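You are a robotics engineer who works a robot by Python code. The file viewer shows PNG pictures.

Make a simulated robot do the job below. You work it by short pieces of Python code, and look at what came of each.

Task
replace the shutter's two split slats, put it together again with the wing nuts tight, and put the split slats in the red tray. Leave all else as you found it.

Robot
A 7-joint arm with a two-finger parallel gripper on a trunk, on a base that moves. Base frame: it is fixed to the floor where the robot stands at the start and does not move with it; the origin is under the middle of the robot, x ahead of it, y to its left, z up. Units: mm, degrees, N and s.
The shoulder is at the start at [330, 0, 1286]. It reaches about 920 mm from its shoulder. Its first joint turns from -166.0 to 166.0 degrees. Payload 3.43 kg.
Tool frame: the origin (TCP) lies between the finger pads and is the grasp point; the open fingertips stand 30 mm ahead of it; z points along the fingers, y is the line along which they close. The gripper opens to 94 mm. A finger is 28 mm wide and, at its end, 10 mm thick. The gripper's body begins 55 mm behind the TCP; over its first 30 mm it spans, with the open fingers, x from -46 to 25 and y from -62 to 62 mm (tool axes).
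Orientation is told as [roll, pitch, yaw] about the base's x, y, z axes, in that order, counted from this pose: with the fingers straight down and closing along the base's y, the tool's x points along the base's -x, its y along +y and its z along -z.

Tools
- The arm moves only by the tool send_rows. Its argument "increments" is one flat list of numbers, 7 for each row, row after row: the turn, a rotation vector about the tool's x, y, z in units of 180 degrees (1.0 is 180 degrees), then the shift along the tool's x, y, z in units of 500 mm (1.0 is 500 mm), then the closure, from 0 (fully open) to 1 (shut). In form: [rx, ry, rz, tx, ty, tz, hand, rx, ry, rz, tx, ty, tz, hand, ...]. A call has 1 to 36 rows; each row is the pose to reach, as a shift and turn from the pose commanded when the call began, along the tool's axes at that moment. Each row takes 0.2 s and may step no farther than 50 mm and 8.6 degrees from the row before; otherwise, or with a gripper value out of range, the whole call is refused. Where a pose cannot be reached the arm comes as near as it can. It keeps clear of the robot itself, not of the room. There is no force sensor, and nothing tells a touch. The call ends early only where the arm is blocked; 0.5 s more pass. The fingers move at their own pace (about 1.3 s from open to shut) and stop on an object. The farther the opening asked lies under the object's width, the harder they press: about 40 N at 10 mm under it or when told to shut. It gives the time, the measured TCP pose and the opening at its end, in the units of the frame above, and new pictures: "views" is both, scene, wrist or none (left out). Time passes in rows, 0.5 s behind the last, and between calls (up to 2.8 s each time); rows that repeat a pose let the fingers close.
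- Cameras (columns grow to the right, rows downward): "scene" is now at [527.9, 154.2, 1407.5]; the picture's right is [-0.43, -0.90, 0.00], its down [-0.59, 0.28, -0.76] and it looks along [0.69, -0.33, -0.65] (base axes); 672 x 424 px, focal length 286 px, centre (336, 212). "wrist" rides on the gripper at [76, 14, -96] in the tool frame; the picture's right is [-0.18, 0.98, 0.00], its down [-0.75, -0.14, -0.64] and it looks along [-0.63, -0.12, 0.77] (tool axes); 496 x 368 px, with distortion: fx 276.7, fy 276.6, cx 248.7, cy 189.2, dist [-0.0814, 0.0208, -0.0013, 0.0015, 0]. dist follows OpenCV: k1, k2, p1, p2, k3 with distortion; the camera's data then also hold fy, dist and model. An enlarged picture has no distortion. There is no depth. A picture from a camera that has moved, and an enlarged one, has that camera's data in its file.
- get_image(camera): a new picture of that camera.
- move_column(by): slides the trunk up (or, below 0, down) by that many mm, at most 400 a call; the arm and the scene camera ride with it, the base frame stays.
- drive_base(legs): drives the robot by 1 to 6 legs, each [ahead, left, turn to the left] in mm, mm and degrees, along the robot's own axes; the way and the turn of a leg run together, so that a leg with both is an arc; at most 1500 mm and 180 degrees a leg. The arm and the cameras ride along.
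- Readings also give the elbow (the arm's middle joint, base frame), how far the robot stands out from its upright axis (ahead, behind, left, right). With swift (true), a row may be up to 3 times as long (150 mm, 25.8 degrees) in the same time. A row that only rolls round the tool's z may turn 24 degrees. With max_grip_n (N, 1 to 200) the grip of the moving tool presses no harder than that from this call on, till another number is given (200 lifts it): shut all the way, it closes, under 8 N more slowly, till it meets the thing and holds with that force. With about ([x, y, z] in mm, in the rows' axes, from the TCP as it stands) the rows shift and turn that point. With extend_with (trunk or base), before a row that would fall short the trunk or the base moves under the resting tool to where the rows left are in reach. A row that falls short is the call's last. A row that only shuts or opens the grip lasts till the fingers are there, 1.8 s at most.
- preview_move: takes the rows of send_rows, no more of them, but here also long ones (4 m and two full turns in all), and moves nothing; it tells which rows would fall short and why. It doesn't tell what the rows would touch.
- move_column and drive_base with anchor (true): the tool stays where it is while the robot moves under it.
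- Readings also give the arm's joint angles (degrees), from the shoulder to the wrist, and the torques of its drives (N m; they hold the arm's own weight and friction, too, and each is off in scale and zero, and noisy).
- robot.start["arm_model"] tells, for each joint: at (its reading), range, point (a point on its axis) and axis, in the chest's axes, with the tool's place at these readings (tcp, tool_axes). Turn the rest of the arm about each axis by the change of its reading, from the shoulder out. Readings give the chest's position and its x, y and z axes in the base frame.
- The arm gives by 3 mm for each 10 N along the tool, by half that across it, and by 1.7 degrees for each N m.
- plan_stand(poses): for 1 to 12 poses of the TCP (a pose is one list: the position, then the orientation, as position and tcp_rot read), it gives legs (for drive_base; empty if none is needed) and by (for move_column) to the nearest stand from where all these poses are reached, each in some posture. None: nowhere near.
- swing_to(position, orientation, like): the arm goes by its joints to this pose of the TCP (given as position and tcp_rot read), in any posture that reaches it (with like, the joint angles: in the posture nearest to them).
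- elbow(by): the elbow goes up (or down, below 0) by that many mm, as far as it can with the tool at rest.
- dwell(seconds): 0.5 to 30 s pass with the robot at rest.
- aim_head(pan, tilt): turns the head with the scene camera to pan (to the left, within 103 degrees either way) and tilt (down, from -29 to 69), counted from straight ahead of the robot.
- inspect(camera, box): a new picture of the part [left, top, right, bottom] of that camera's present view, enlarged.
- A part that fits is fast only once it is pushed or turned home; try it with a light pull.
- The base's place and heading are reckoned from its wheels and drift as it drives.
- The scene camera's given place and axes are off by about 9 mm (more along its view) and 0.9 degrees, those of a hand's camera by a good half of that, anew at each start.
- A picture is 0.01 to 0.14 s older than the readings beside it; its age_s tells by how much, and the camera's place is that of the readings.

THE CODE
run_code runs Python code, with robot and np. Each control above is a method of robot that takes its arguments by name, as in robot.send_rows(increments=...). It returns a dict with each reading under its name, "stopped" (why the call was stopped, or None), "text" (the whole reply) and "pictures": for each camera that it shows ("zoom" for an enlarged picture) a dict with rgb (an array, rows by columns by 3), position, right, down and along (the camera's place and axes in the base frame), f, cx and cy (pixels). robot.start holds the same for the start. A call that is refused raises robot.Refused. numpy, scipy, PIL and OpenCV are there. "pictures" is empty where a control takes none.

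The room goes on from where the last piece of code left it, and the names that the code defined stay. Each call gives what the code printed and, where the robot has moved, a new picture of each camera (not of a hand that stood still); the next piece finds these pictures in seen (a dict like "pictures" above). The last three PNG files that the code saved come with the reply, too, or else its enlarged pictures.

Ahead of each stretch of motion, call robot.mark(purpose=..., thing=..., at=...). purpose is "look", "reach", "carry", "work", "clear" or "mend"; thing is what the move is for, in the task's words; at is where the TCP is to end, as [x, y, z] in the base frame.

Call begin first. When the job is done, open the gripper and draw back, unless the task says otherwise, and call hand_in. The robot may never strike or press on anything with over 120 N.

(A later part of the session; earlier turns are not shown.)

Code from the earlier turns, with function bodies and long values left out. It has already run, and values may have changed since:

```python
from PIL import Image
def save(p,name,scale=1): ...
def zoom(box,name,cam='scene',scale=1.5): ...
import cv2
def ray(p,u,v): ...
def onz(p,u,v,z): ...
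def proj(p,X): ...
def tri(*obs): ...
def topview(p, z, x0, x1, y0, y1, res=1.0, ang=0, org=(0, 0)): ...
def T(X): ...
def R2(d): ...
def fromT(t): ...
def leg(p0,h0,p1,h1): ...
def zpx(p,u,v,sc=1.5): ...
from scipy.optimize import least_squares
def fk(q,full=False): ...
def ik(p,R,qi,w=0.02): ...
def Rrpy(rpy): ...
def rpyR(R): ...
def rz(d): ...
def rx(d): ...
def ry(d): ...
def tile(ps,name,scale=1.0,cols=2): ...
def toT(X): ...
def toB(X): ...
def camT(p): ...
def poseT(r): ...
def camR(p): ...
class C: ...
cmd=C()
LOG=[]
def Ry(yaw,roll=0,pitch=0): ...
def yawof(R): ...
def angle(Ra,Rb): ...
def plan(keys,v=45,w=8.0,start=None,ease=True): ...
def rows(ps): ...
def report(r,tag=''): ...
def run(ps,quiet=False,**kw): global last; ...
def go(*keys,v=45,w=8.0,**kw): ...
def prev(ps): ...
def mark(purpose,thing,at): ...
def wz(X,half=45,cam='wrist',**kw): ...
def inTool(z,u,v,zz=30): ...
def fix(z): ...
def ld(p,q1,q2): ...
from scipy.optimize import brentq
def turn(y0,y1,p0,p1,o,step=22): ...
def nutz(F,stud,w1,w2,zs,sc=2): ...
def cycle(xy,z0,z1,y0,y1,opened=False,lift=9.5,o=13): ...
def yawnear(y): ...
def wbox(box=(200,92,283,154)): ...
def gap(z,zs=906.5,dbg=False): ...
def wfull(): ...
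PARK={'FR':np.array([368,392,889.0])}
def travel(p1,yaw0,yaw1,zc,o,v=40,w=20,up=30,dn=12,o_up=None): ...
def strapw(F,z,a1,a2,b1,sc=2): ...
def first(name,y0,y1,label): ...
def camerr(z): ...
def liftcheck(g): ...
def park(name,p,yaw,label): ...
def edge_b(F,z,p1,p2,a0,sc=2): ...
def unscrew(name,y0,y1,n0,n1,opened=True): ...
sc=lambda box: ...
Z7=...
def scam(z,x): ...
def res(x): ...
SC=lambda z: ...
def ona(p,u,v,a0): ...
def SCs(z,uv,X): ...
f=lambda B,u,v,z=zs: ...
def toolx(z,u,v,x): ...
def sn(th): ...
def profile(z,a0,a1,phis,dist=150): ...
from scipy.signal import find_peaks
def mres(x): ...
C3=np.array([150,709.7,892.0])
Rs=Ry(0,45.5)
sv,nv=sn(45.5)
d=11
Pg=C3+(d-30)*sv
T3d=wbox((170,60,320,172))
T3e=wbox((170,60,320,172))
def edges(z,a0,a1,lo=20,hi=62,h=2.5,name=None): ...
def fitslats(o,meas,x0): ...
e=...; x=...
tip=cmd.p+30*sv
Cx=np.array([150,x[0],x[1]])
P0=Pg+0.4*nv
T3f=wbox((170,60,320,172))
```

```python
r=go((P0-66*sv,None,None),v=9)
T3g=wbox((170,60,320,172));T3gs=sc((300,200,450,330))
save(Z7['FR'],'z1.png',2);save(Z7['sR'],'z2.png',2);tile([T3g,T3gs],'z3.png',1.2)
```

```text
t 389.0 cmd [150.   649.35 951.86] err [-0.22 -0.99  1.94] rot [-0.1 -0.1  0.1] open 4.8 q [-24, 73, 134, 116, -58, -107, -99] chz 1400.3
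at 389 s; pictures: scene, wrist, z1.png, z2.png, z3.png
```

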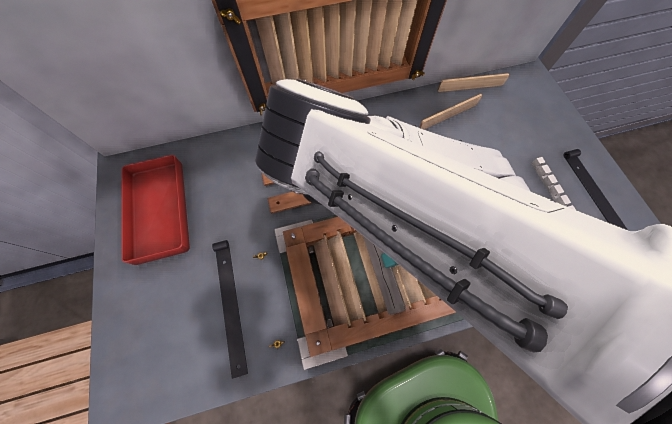

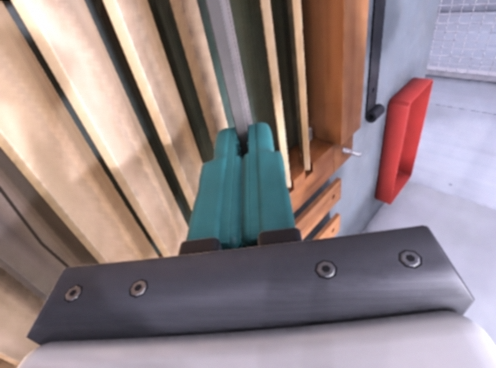

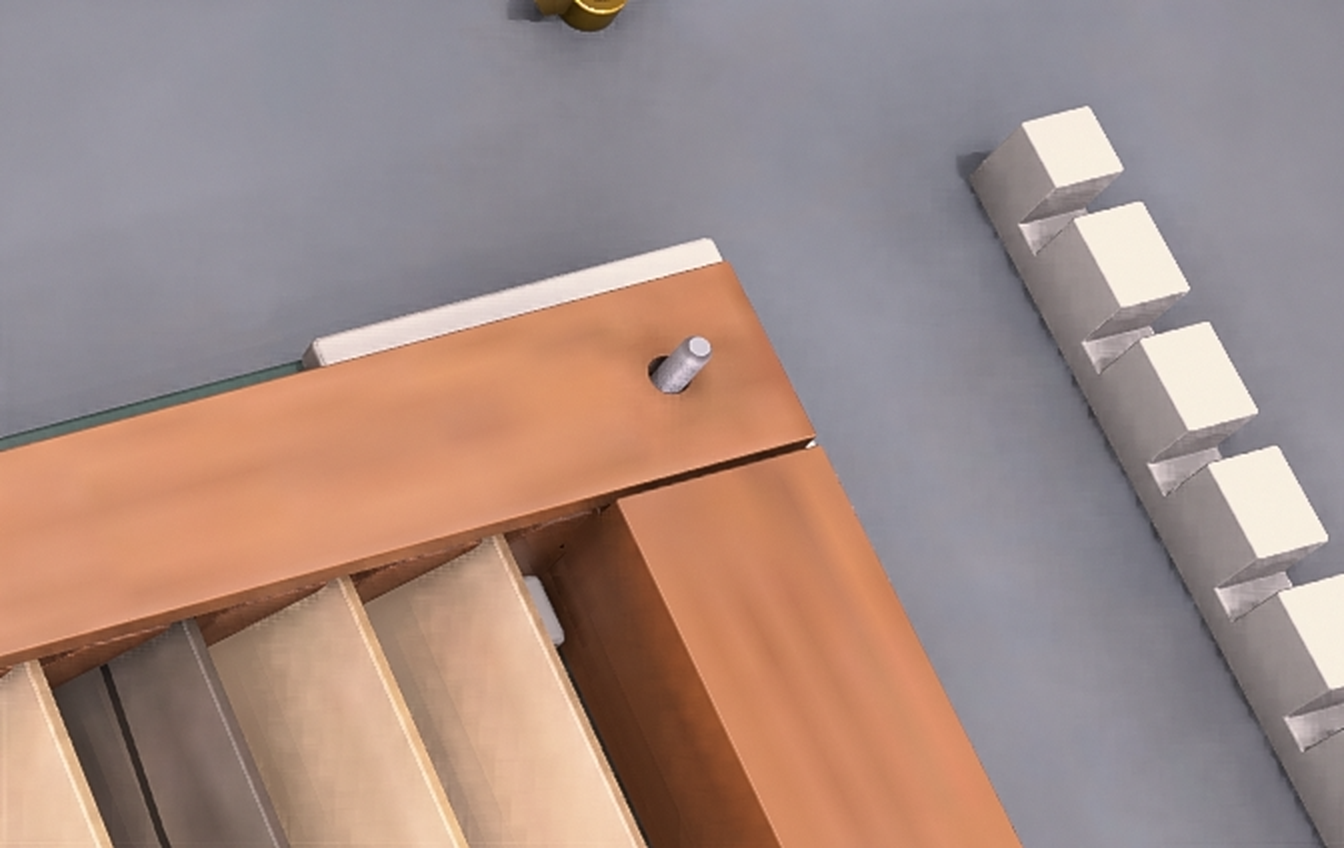

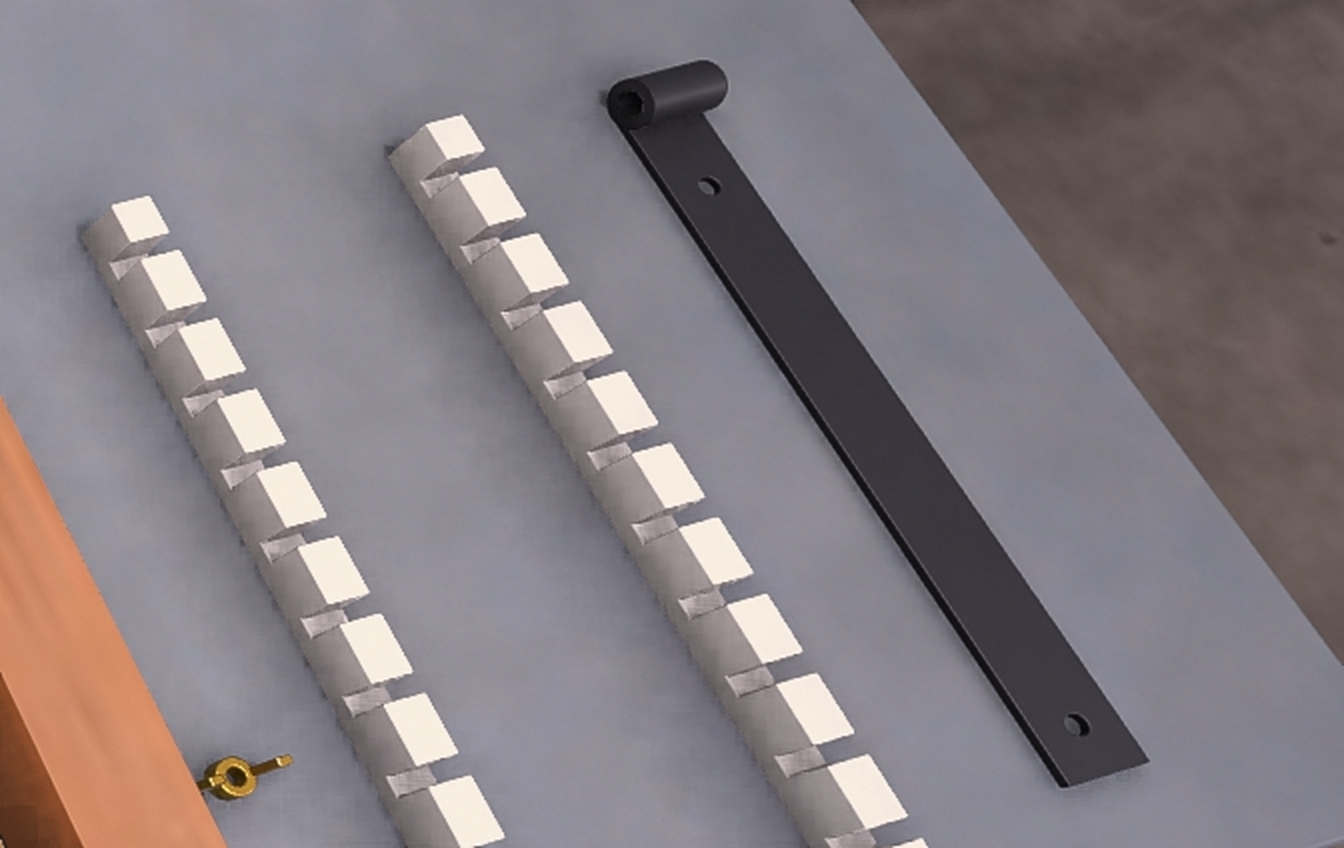

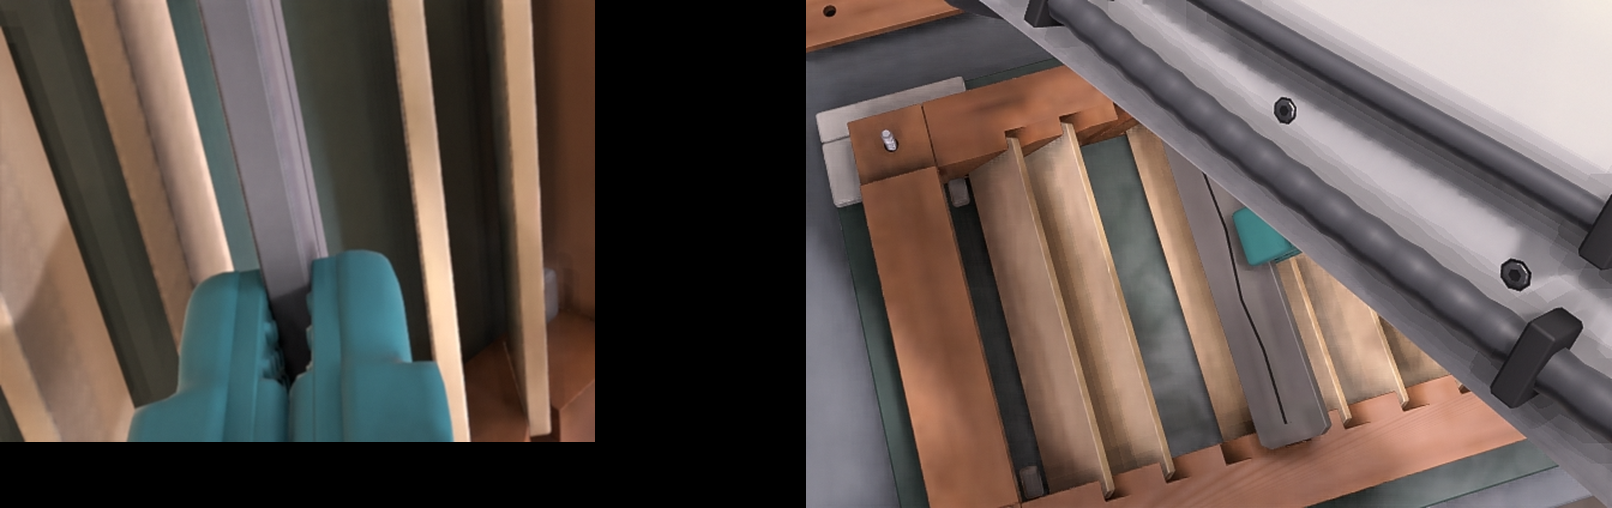

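```python
B=SC(Z7['FR']);f=lambda B,u,v,z:onz(B,u/2,v/2,z)
P=f(B,971,178,850);h=brentq(lambda z:f(B,1022,123,z)[1]-P[1],850,900);hb=brentq(lambda z:f(B,1018,222,z)[1]-P[1],850,900);print(P,'top',h,'slot floor',hb)
for q in[(1022,123),(1088,106),(1057,189),(1074,219),(1120,309),(1139,341),(1187,432),(1208,465)]: print(f(B,*q,h))
B=SC(Z7['sR']);print('comb2')
for q in[(425,125),(462,115),(447,161),(458,178),(487,226),(499,244),(529,293),(541,311)]: print(f(B,*q,h))
```

```text
[304.72 329.38 850.  ] top 872.5817871971353 slot floor 856.6647583820347
[305.34 329.38 872.58]
[305.32 314.12 872.58]
[289.1  329.58 872.58]
[281.74 329.45 872.58]
[260.26 330.06 872.58]
[252.59 329.75 872.58]
[231.41 330.06 872.58]
[223.65 329.48 872.58]
comb2
[305.03 199.8  872.58]
[305.19 184.09 872.58]
[288.86 199.96 872.58]
[281.26 199.82 872.58]
[260.28 200.16 872.58]
[252.41 199.89 872.58]
[231.56 200.09 872.58]
[223.92 199.82 872.58]
at 389 s; pictures: none, as the robot has not moved
```

```python
p=np.array([285.3,257,945]);mark('carry','left split slat',(285.3,257,921))
p0=cmd.p.copy()
ps=plan([(p0+[0,-20,35],Ry(0,43),None,25),((200,480,1015),Ry(-35,18),None,40),((275,290,1000),Ry(-85,1),None,40),((285.3,257,970),Ry(-90),None,25),(p,None,None,15)],w=8.3)
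t=robot.preview_move(increments=rows(ps))['text'];print(len(ps),t)
if t.startswith('every'): run(ps)
K1=wfull();K1a=wbox((100,0,350,120));K1b=wbox((90,150,240,262));K1c=wbox((260,130,410,242))
save(K1a,'z1.png',2);tile([K1b,K1c],'z2.png',1.5)
```

```text
18 every row is in reach
 t 393.1 cmd [285.3 257.  945. ] err [ 0.83 -2.76  1.9 ] rot [-0.1 -0.   0.2] open 4.8 q [10, 71, 106, 76, -74, -71, 7] chz 1399.9
at 393 s; pictures: scene, wrist, z1.png, z2.png
```

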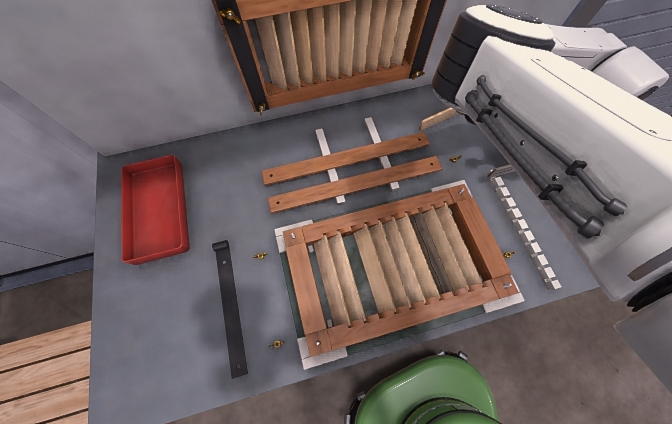

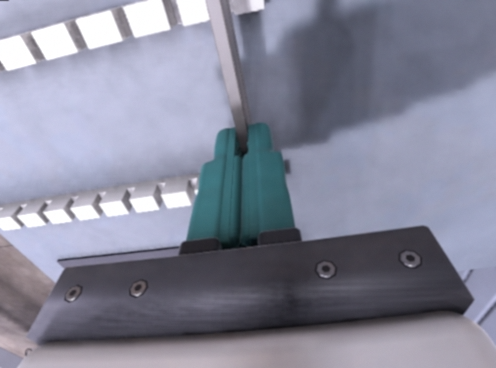

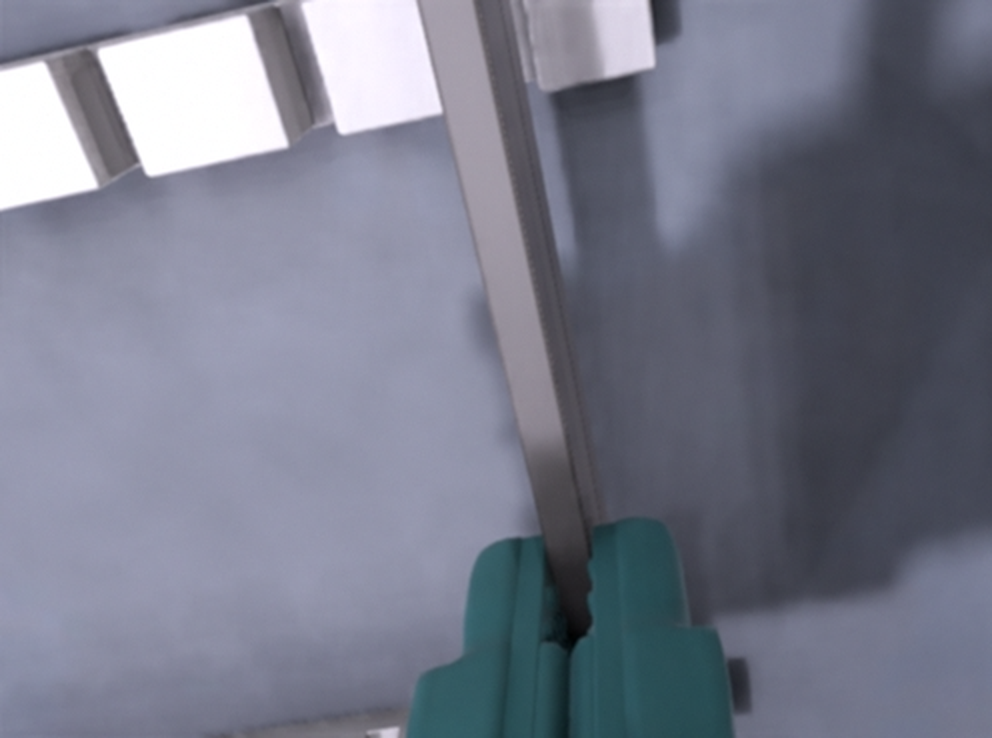

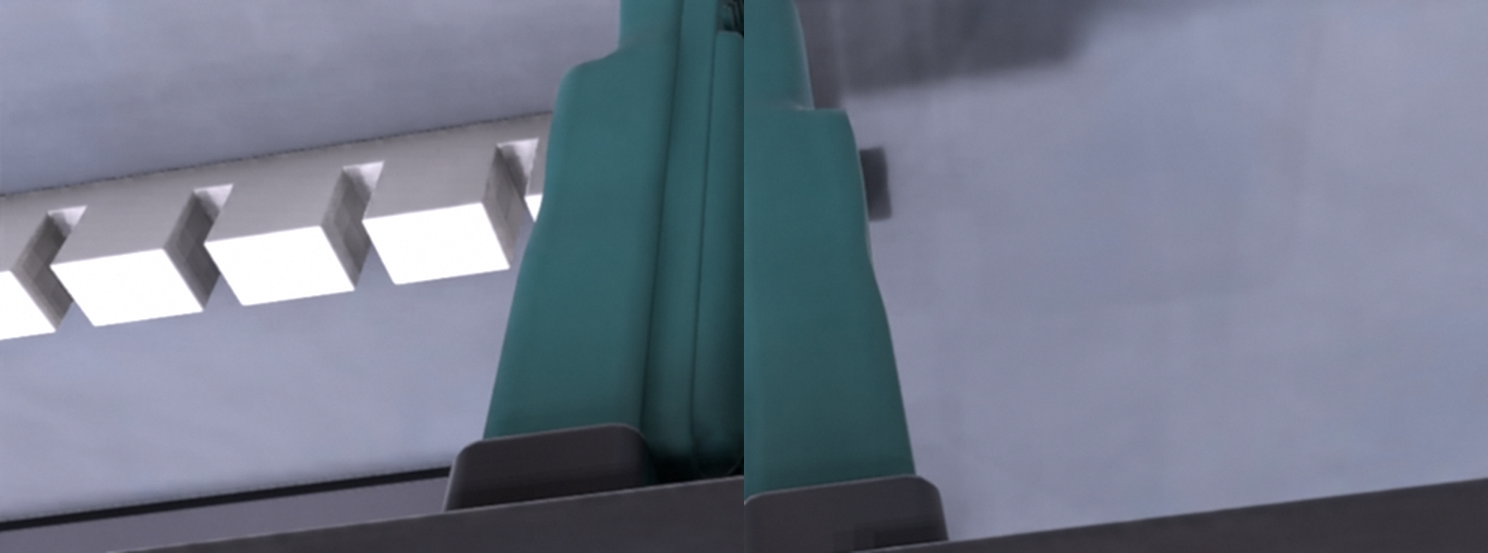

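```python
F=fix(K1a);zc=872.6
print('comb1',[onz(F,u/2,v/2,zc)[:2] for u,v in[(99,188),(146,177),(289,147),(339,135),(540,92),(656,68)]])
print('slat top',[onz(F,u/2,v/2,945-26)[:2] for u,v in[(418,0),(474,0),(538,510),(583,510)]])
print('slat bottom',[onz(F,u/2,v/2,945-65.2)[:2] for u,v in[(508,0),(529,88),(604,515)]])
F=fix(K1b);print('comb2',[onz(F,u/1.5,v/1.5,zc)[:2] for u,v in[(163,249),(204,243),(321,226),(362,220),(482,202),(525,196)]])
```

```text
comb1 [array([224.53, 314.62]), array([231.81, 314.68]), array([253.3 , 314.44]), array([260.71, 314.53]), array([289.45, 314.29]), array([305.45, 314.07])]
slat top [array([282.75, 328.81]), array([287.96, 327.83]), array([282.51, 275.81]), array([288.11, 274.76])]
slat bottom [array([288.11, 325.33]), array([288.61, 315.79]), array([287.42, 254.52])]
comb2 [array([166.32, 201.55]), array([173.93, 201.54]), array([195.31, 201.48]), array([202.7 , 201.47]), array([224.02, 201.54]), array([231.51, 201.47])]
at 393 s; pictures: none, as the robot has not moved
```

```python
p=np.array([285.5,257,922.0])
run(plan([((285.5,257,934),None,None,5),(p,None,None,5)]))
K2=wbox((100,0,350,120));print(camerr(K2),last['joint torques'],LOG[-2][3]['joint torques']);K2s=sc((455,140,545,200))
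tile([K2,K2s],'z1.png',1.3)
```

```text
t 394.5 cmd [285.5 257.  922. ] err [-1.24 -1.09  0.7 ] rot [-0.1  0.1 -0. ] open 4.8 q [11, 69, 107, 74, -74, -68, 8] chz 1399.8 
[0.11 1.48 0.32] [1.54, 17.88, -7.42, 2.32, -1.2, -0.13, 0.35] [1.53, 18.31, -7.17, 2.08, -0.94, 0.02, 0.22]
at 395 s; pictures: scene, wrist, z1.png
```

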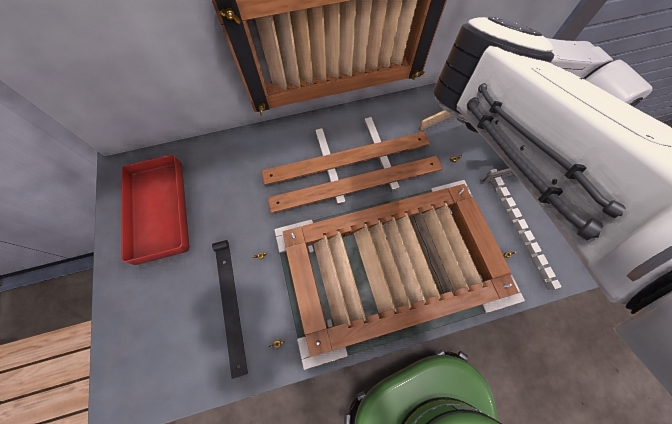

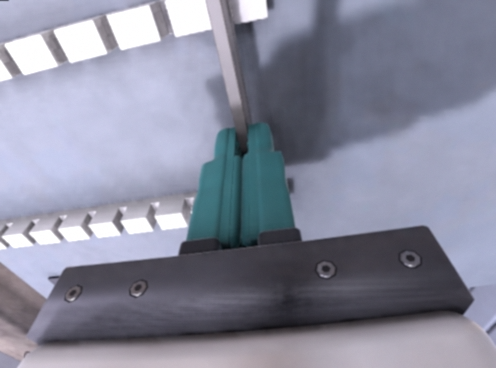

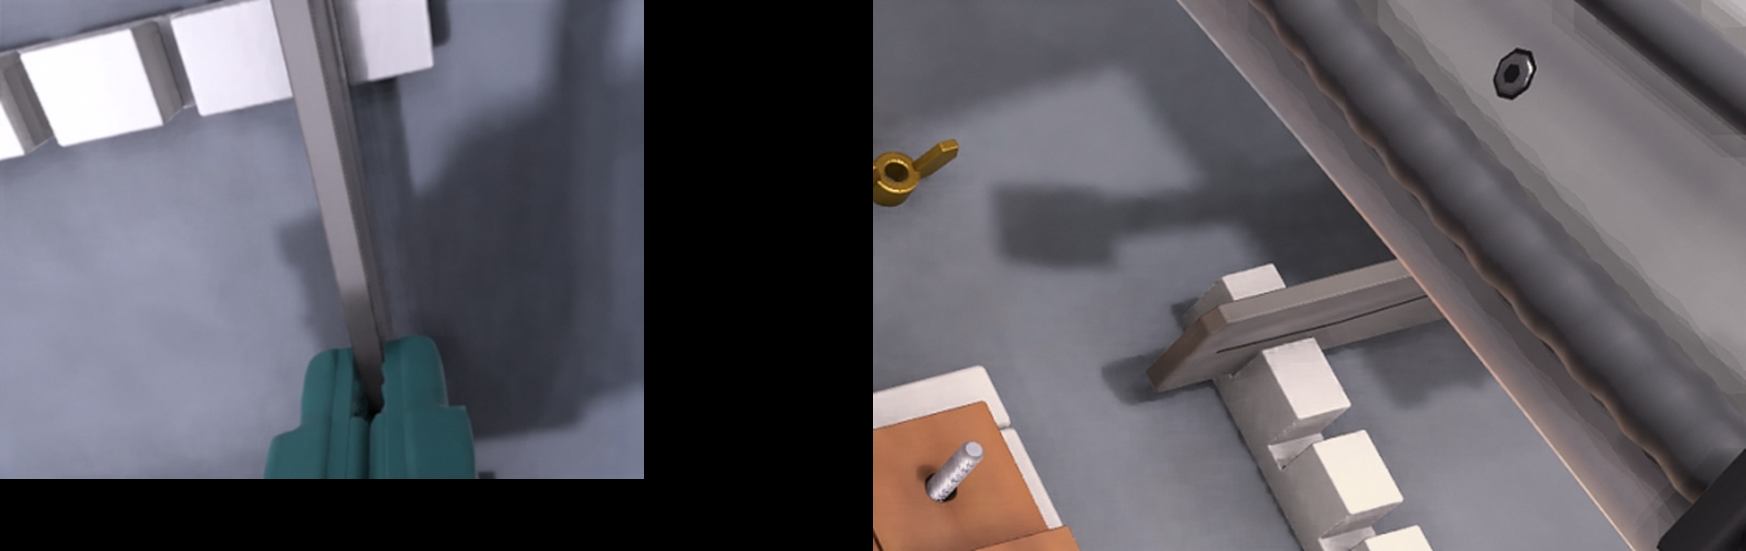

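```python
p=np.array([285.5,257,920.3]);PARK['old1']=p
run([(p,cmd.R,0)]);print(camerr(wbox()))
mark('clear','left split slat',p+[0,0,30])
run([(p,cmd.R,16)])
CB=np.array([501.0,349.4,889.2]);yB=-77.9
mark('reach','new slat',CB+[0,0,42])
ps=plan([(p+[0,0,14],None,16,10),((300,262,955),None,None,25),((480,340,955),Ry(yB),18,40),(CB+[0,0,42],None,None,18)])
t=robot.preview_move(increments=rows(ps))['text'];print(len(ps),t)
if t.startswith('every'): run(ps)
NB1=wbox((130,0,350,165));NB1f=wfull();save(NB1,'z1.png',2)
```

```text
t 395.0 cmd [285.5 257.  920.3] err [-0.24 -1.1   1.  ] rot [-0.2  0.  -0.1] open 4.8 q [11, 69, 107, 74, -74, -68, 8] chz 1399.9 
[-0.51 -0.67  1.05]
 t 395.7 cmd [285.5 257.  920.3] err [-0.18 -1.02  0.5 ] rot [-0.2  0.1 -0.1] open 15.6 q [11, 69, 107, 73, -74, -68, 8] chz 1399.8 
11 every row is in reach
 t 398.4 cmd [501.  349.4 931.2] err [ 0.09 -1.34  1.1 ] rot [-0.08  0.39  0.1 ] open 17.4 q [13, 69, 96, 29, -85, -69, 43] chz 1400.0
at 398 s; pictures: scene, wrist, z1.png
```

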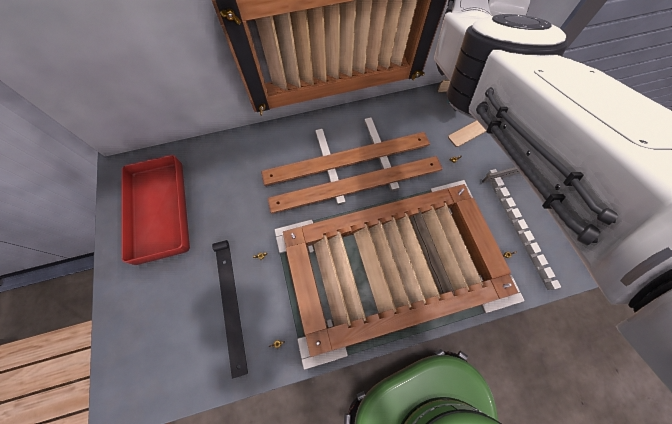

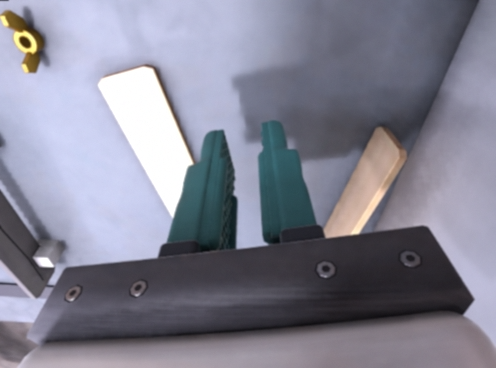

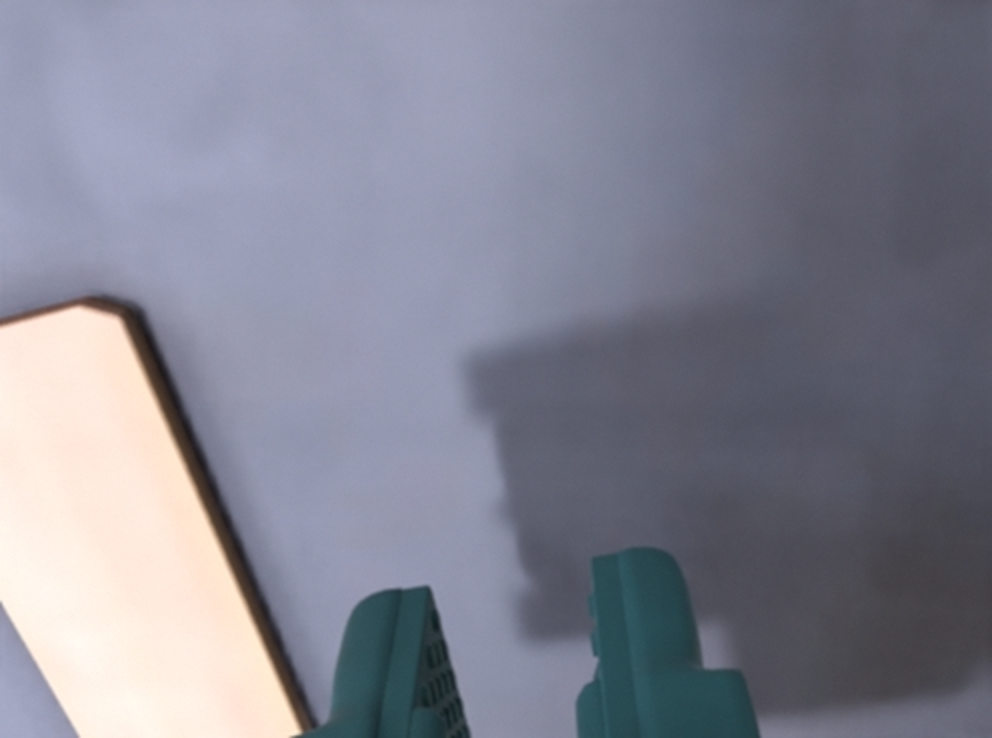

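```python
F=fix(NB1f)
for u,v in[(100,82),(150,66),(195,166),(172,218)]: print(onz(F,u,v,855.8))
print('slat A',[onz(F,u,v,z) for u,v,z in[(380,127,850),(404,150,889)]])
for p_,R_,o_ in ps: print(p_,round(yawof(R_),1),round(o_,1))
NB2=sc((405,70,517,180));NB3=wbox((60,40,260,250));tile([NB2,NB3],'z1.png',1.4)
print(last['text'])
```

```text
[407.84 368.57 855.8 ]
[441.7  378.27 855.8 ]
[462.18 305.17 855.8 ]
[435.7  247.79 855.8 ]
slat A [array([596.24, 338.79, 850.  ]), array([594.76, 343.79, 889.  ])]
[285.5  257.   924.89] -90.0 16.0
[285.5  257.   934.06] -90.0 16.0
[298.07 261.34 952.25] -90.0 16.0
[328.64 274.41 955.  ] -88.1 16.3
[362.31 289.   955.  ] -85.8 16.7
[395.98 303.59 955.  ] -83.5 17.1
[429.65 318.18 955.  ] -81.3 17.4
[463.32 332.77 955.  ] -79.0 17.8
[485.29 342.37 949.01] -77.9 18.0
[495.76 347.06 937.14] -77.9 18.0
[501.  349.4 931.2] -77.9 18.0
clock: 398.4
position: [1203.7, -485.9, 932.3]
tcp_rot: [-0.4, 0.0, -130.6]
opening: 17.4
joint angles: [12.8, 68.6, 96.1, 29.2, -84.6, -68.7, 42.7]
joint torques: [2.55, 23.81, -4.27, 0.29, -0.94, 0.01, 0.33]
elbow: [1220.9, -180.5, 1261.6]
joints allow a turn about the tool's z of: [130.0, -210.0]
trunk travel left (down, up): [-596.0, 14.0]
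robot x, y, heading: [821.6, 354.6, -43.7]
stands out: [956.0, 450.0, 332.0, 395.0]
chest position: [1063.6, 126.4, 1400.0]
chest axes: [[0.7224, -0.6915, -0.0003], [0.6915, 0.7224, 0.0], [0.0002, -0.0002, 1.0]]
head pan, tilt: [-24.9, 68.7]
at 398 s; pictures: z1.png
```

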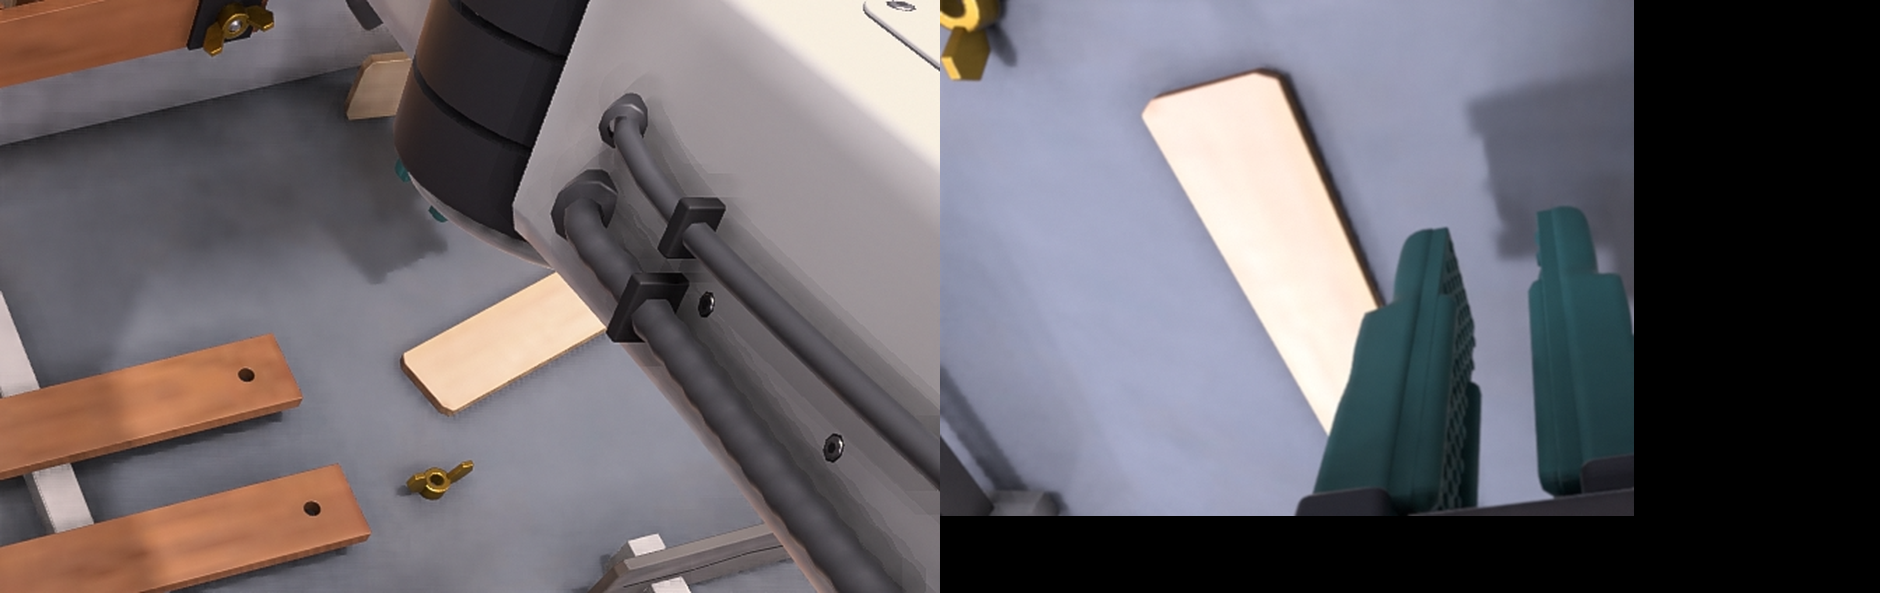

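```python
F=fix(NB3);g=lambda u,v,z=855.8:onz(F,(u-940)/1.4,v/1.4,z)
e1,e2,l1,l2,r1,r2=g(1155,100),g(1254,72),g(1143,117),g(1327,432),g(1280,85),g(1368,310)
dl=(l2-l1)/np.linalg.norm(l2-l1);dr=(r2-r1)/np.linalg.norm(r2-r1);dB=(dl+dr)/np.linalg.norm(dl+dr);nB=np.cross([0,0,1],dB)
print(np.degrees(np.arctan2(dl[1],dl[0])),np.degrees(np.arctan2(dr[1],dr[0])),'width',(r1-l1)@nB,'flat end',np.linalg.norm(e2-e1),'chamfer',(l1-e1)@dB,(r1-e2)@dB)
EB=(e1+e2)/2;EB=EB+nB*(((l1+r1)/2-EB)@nB);print(EB)
yB=np.degrees(np.arctan2(dB[1],dB[0]));PB=EB+52*dB;PB[2]=880
mark('mend','new slat',PB)
ps=plan([(PB+[8,3,45],Ry(yB),50,25),(PB+[0,0,16],None,None,15)])
run(ps)
NB4=wbox((130,0,350,165));save(NB4,'z1.png',2)
```

```text
-75.52654288175773 -78.13240122333026 width 38.54235962059279 flat end 28.06425845568938 chamfer 3.2769973478422445 4.232353960337127
[423.92 374.57 855.8 ]
 t 400.1 cmd [435.77 323.94 896.  ] err [-0.13  1.24  0.8 ] rot [-0.1  -0.02 -0.07] open 50.4 q [9, 66, 101, 45, -80, -66, 27] chz 1400.3
at 400 s; pictures: scene, wrist, z1.png
```

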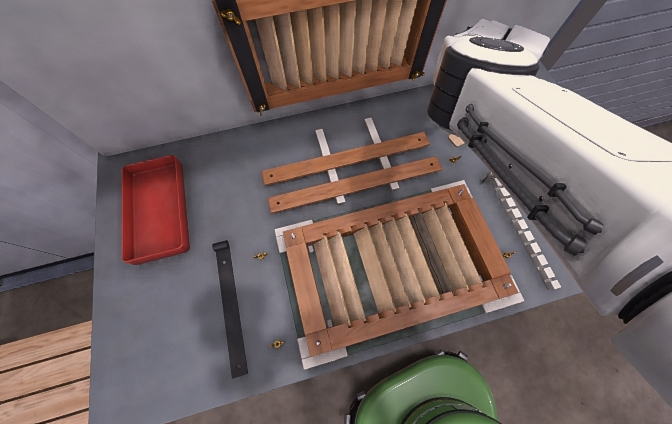

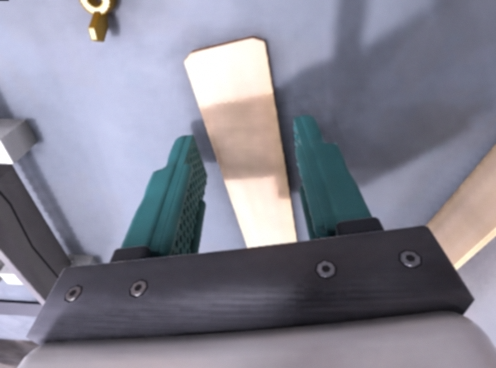

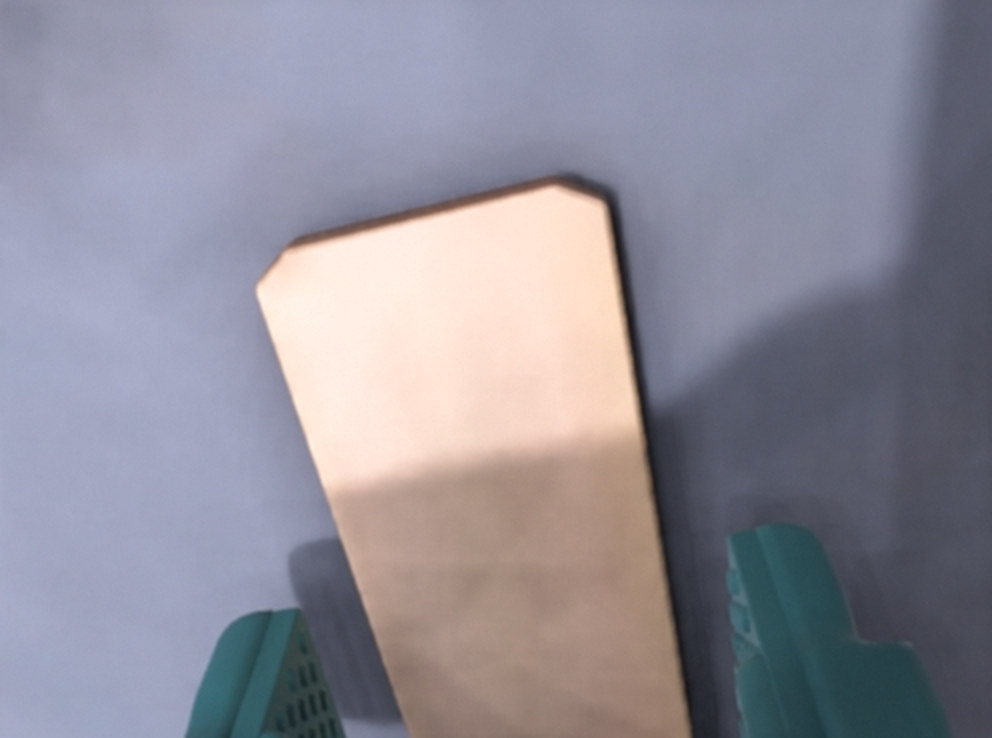

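```python
def flat(z,e1,e2,l1,l2,r1,r2,zz,sc=2):
    F=fix(z);g=lambda q:onz(F,q[0]/sc,q[1]/sc,zz)
    e1,e2,l1,l2,r1,r2=map(g,(e1,e2,l1,l2,r1,r2))
    dl=(l2-l1)/np.linalg.norm(l2-l1);dr=(r2-r1)/np.linalg.norm(r2-r1);d=(dl+dr)/np.linalg.norm(dl+dr);n=np.cross([0,0,1],d)
    E=(e1+e2)/2;E=E+n*(((l1+r1)/2-E)@n)
    print('angles',np.degrees(np.arctan2(dl[1],dl[0])),np.degrees(np.arctan2(dr[1],dr[0])),'width',(r1-l1)@n,'chamfer',(l1-e1)@d,(r1-e2)@d,'end',E)
    return E,d
EB,dB=flat(NB4,(293,249),(552,184),(256,290),(411,737),(604,205),(686,737),855.8)
yB=np.degrees(np.arctan2(dB[1],dB[0]));PB=EB+52*dB;PB[2]=880.0
mark('mend','new slat',PB)
run([(PB+[0,0,7],Ry(yB),48),(PB+[0,0,2],Ry(yB),48),(PB,Ry(yB),48),(PB,Ry(yB),26)])
NB5=wbox((130,0,350,165));print(camerr(NB5))
assert 36<last['opening']<41
r=go((PB+[0,0,20],None,None),v=8)
NB6=wbox((130,0,350,165));tile([NB5,NB6],'z1.png',1.5)
```

```text
angles -75.27692113899595 -75.7097151012358 width 38.612238073945676 chamfer 3.063724374429457 3.043605126430802 end [422.06 372.1  855.8 ]
 t 401.6 cmd [435.09 321.76 880.  ] err [-1.03 -0.65  1.3 ] rot [-0.05  0.19 -0.01] open 38.9 q [11, 64, 100, 41, -80, -64, 28] chz 1400.3 
[ 0.31 -1.4   0.5 ]
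 t 402.7 cmd [435.09 321.76 900.  ] err [-0.63 -0.46  0.2 ] rot [-0.05  0.19  0.09] open 38.8 q [9, 66, 100, 45, -79, -66, 25] chz 1400.3
at 403 s; pictures: scene, wrist, z1.png
```

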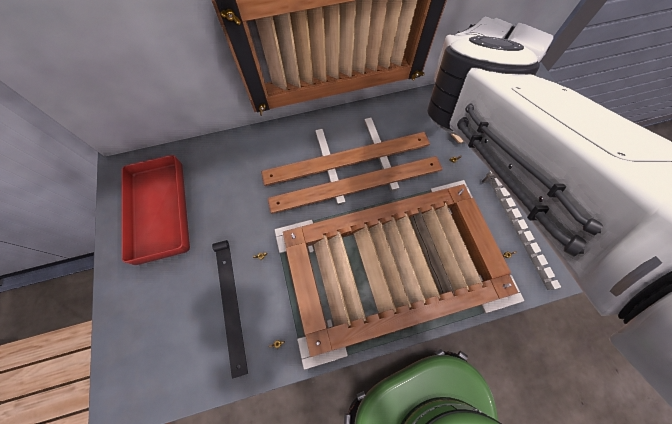

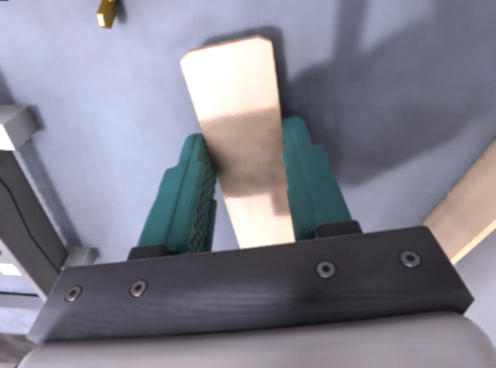

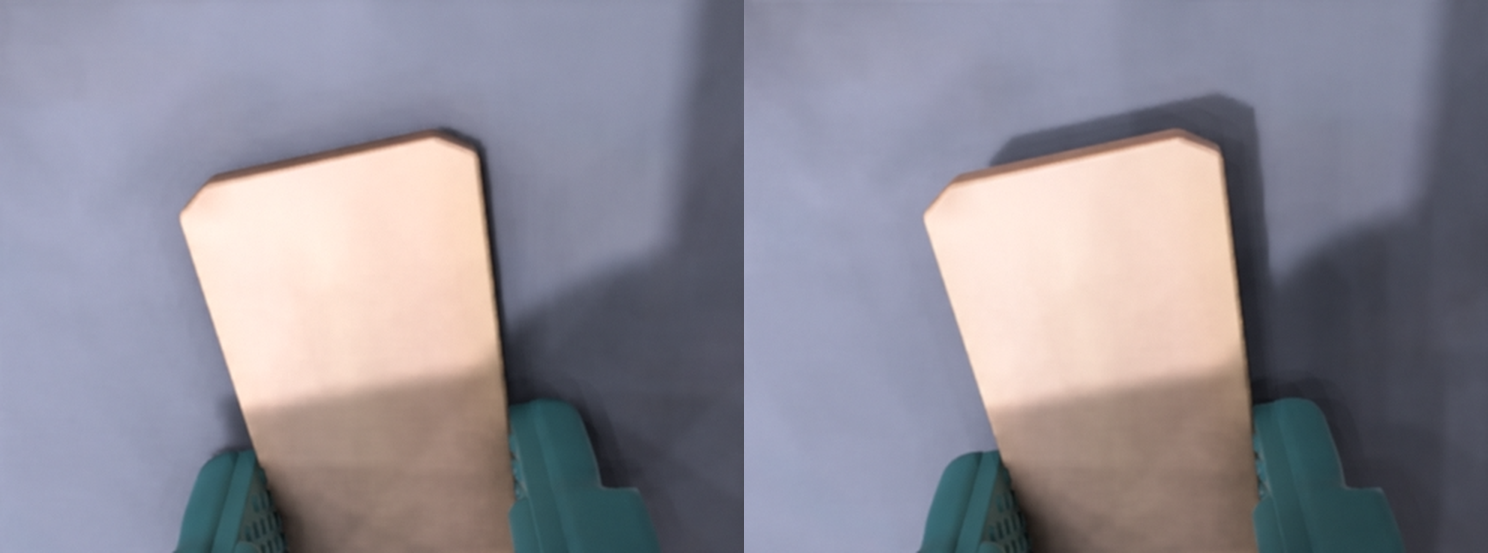

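```python
pts=[inTool(NB6,(u-744)/1.5,v/1.5,24.3) for u,v in[(955,184),(1177,138),(924,217),(1010,500),(1220,155),(1252,420)]];print(np.array(pts))
xe=(pts[0][0]+pts[1][0])/2
Ri=Ry(0,-44.5)
def ipose(C,slow,n,da=0): return np.array([50.7+xe+da,C[1],C[2]])+(slow-19.5)*sv+(n+27.15)*nv
Hh=ipose(C3,-22,2);mark('carry','new slat',ipose(C3,7,0.3))
ps=plan([(cmd.p+[-5,5,50],None,None,25),((350,420,1005),Ry(-55,-8),None,40),((150,650,1005),Ry(-5,-40),None,40),(Hh+[0,-8,35],Ri,None,25),(Hh,None,None,14)],w=8.3)
t=robot.preview_move(increments=rows(ps))['text'];print(len(ps),t,Hh)
if t.startswith('every'): run(ps)
I1=wbox((150,0,340,141));I1f=wfull();save(I1,'z1.png',2.4)
```

```text
[[ 53.15 -13.63  24.3 ]
 [ 53.06  14.65  24.3 ]
 [ 50.17 -18.81  24.3 ]
 [  7.38 -19.89  24.3 ]
 [ 50.24  19.57  24.3 ]
 [ 14.07  19.56  24.3 ]]
20 every row is in reach [103.81 700.53 941.88]
 t 407.2 cmd [103.81 700.53 941.88] err [-2.6  -1.36  1.32] rot [0.1 0.3 0.2] open 38.8 q [-105, 68, 135, 107, -103, -59, 15] chz 1399.5
at 407 s; pictures: scene, wrist, z1.png
```

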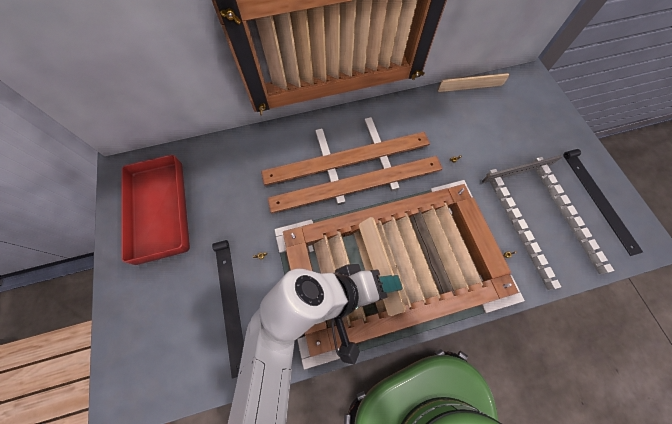

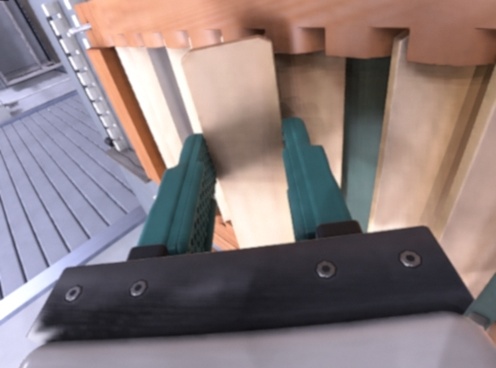

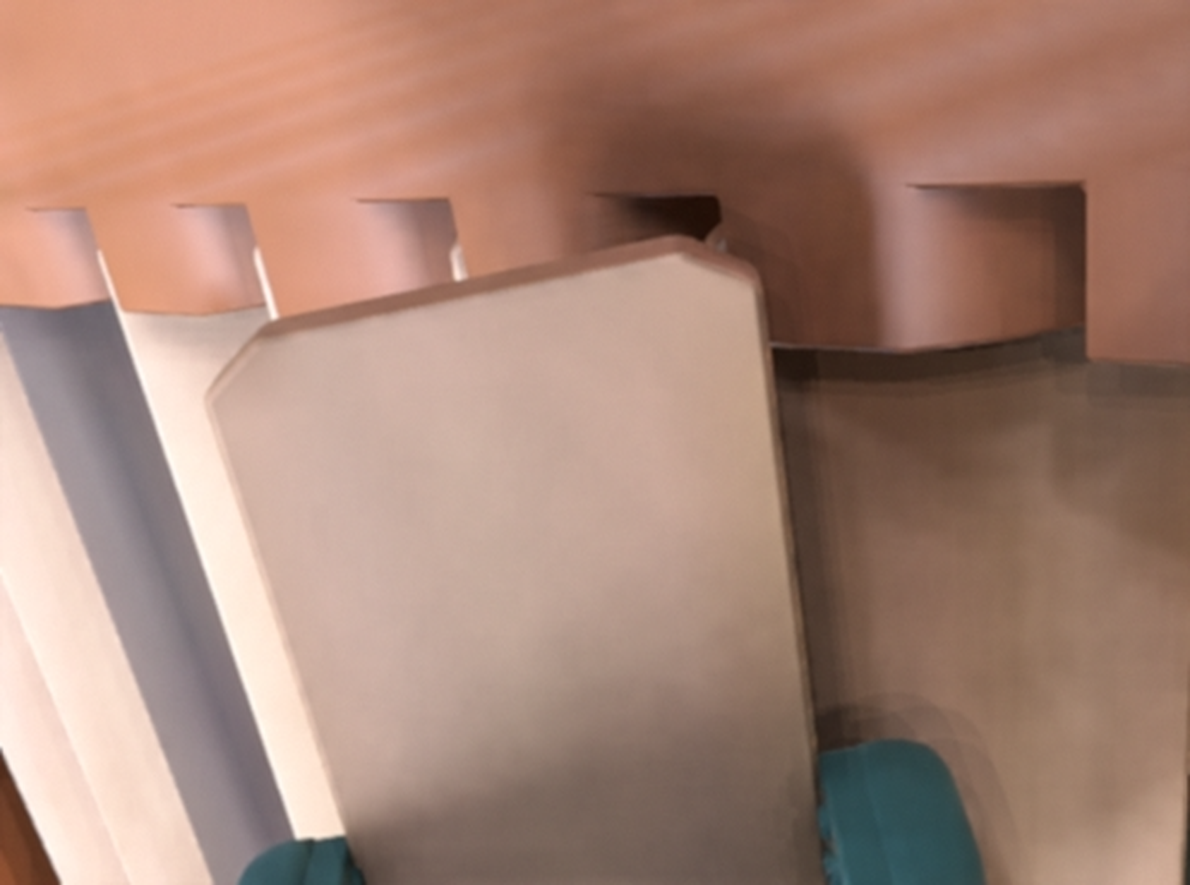

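```python
F=fix(I1);k=2.4;lips=[(1085,181),(717,196),(449,198),(245,205),(84,209)]
for z in(896,897.8,899.5): print(z,np.array([onz(F,u/k,v/k,z)[:2] for u,v in lips]).T, onz(F,905/k,186/k,z)[:2],onz(F,1087/k,358/k,z)[:2])
print(camerr(I1))
print(np.array([inTool(I1,u/k,v/k,24.3) for u,v in[(266,336),(680,253)]]))
I1s=[sc((325,195,437,266)),sc((335,275,447,346))];tile(I1s,'z1.png',1.4)
```

```text
896 [[ 51.51  51.77  51.34  51.39  51.29]
 [712.74 680.89 649.07 616.97 584.69]] [ 51.48 698.56] [ 62.09 712.82]
897.8 [[ 51.1   51.35  50.93  50.98  50.88]
 [713.89 682.59 651.32 619.78 588.05]] [ 51.07 699.95] [ 61.49 713.97]
899.5 [[ 50.71  50.96  50.54  50.59  50.49]
 [714.97 684.19 653.44 622.42 591.23]] [ 50.68 701.27] [ 60.93 715.05]
[-2.26 -0.53  1.48]
[[ 53.28 -13.36  24.3 ]
 [ 53.02  14.84  24.3 ]]
at 407 s; pictures: z1.png
```

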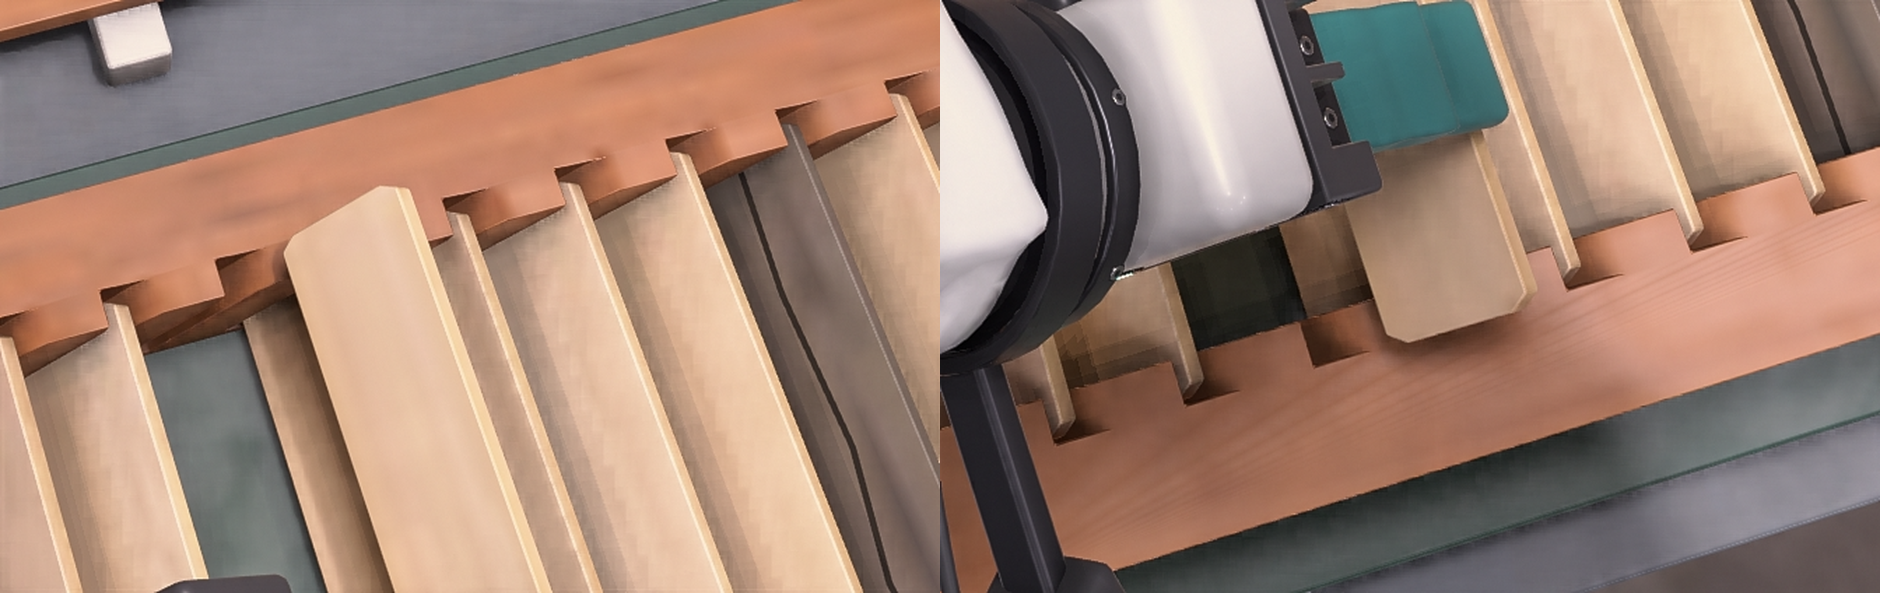

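```python
Bf,Bn=SC(I1s[0]),SC(I1s[1]);k=1.4
f=lambda B,u,v,z:onz(B,u/k,v/k,z)
print('lips far',f(Bf,216,260,897.8),'near',f(Bn,1314-940,366,897.8))
print('low edge far',f(Bf,287,255,912.2),'near',f(Bn,1387-940,333,912.2))
print('end far',f(Bf,293,238,915.7),'near',f(Bn,1408-940,342,915.7))
```

```text
lips far [250.35 713.1  897.8 ] near [ 49.68 713.56 897.8 ]
low edge far [242.19 696.97 912.2 ] near [ 52.19 696.98 912.2 ]
end far [245.14 694.69 915.7 ] near [ 49.1  693.58 915.7 ]
at 407 s; pictures: none, as the robot has not moved
```

```python
mark('work','new slat',ipose(C3,6.5,-0.2,2.7))
run(plan([(ipose(C3,-15,0.3,2.7),None,None,5),(ipose(C3,-4,-0.1,2.7),None,None,5),(ipose(C3,6.5,-0.2,2.7),None,None,4)]))
I2=wbox((190,0,380,141));print(camerr(I2),last['joint torques'],LOG[-2][3]['joint torques'])
I2s=[sc((315,195,427,266)),sc((325,275,437,346))];tile(I2s+[I2],'z1.png',1.3)
```

```text
t 409.1 cmd [106.51 719.32 920.33] err [ 0.04 -0.22  2.97] rot [0.1 0.1 0.1] open 38.8 q [-104, 66, 134, 101, -104, -61, 19] chz 1399.5 
[-1.58 -0.54  2.8 ] [2.79, 11.28, -4.87, 4.18, -1.15, -0.32, 0.2] [1.53, 12.22, -5.42, 4.62, -1.29, -0.16, 0.33]
at 409 s; pictures: scene, wrist, z1.png
```

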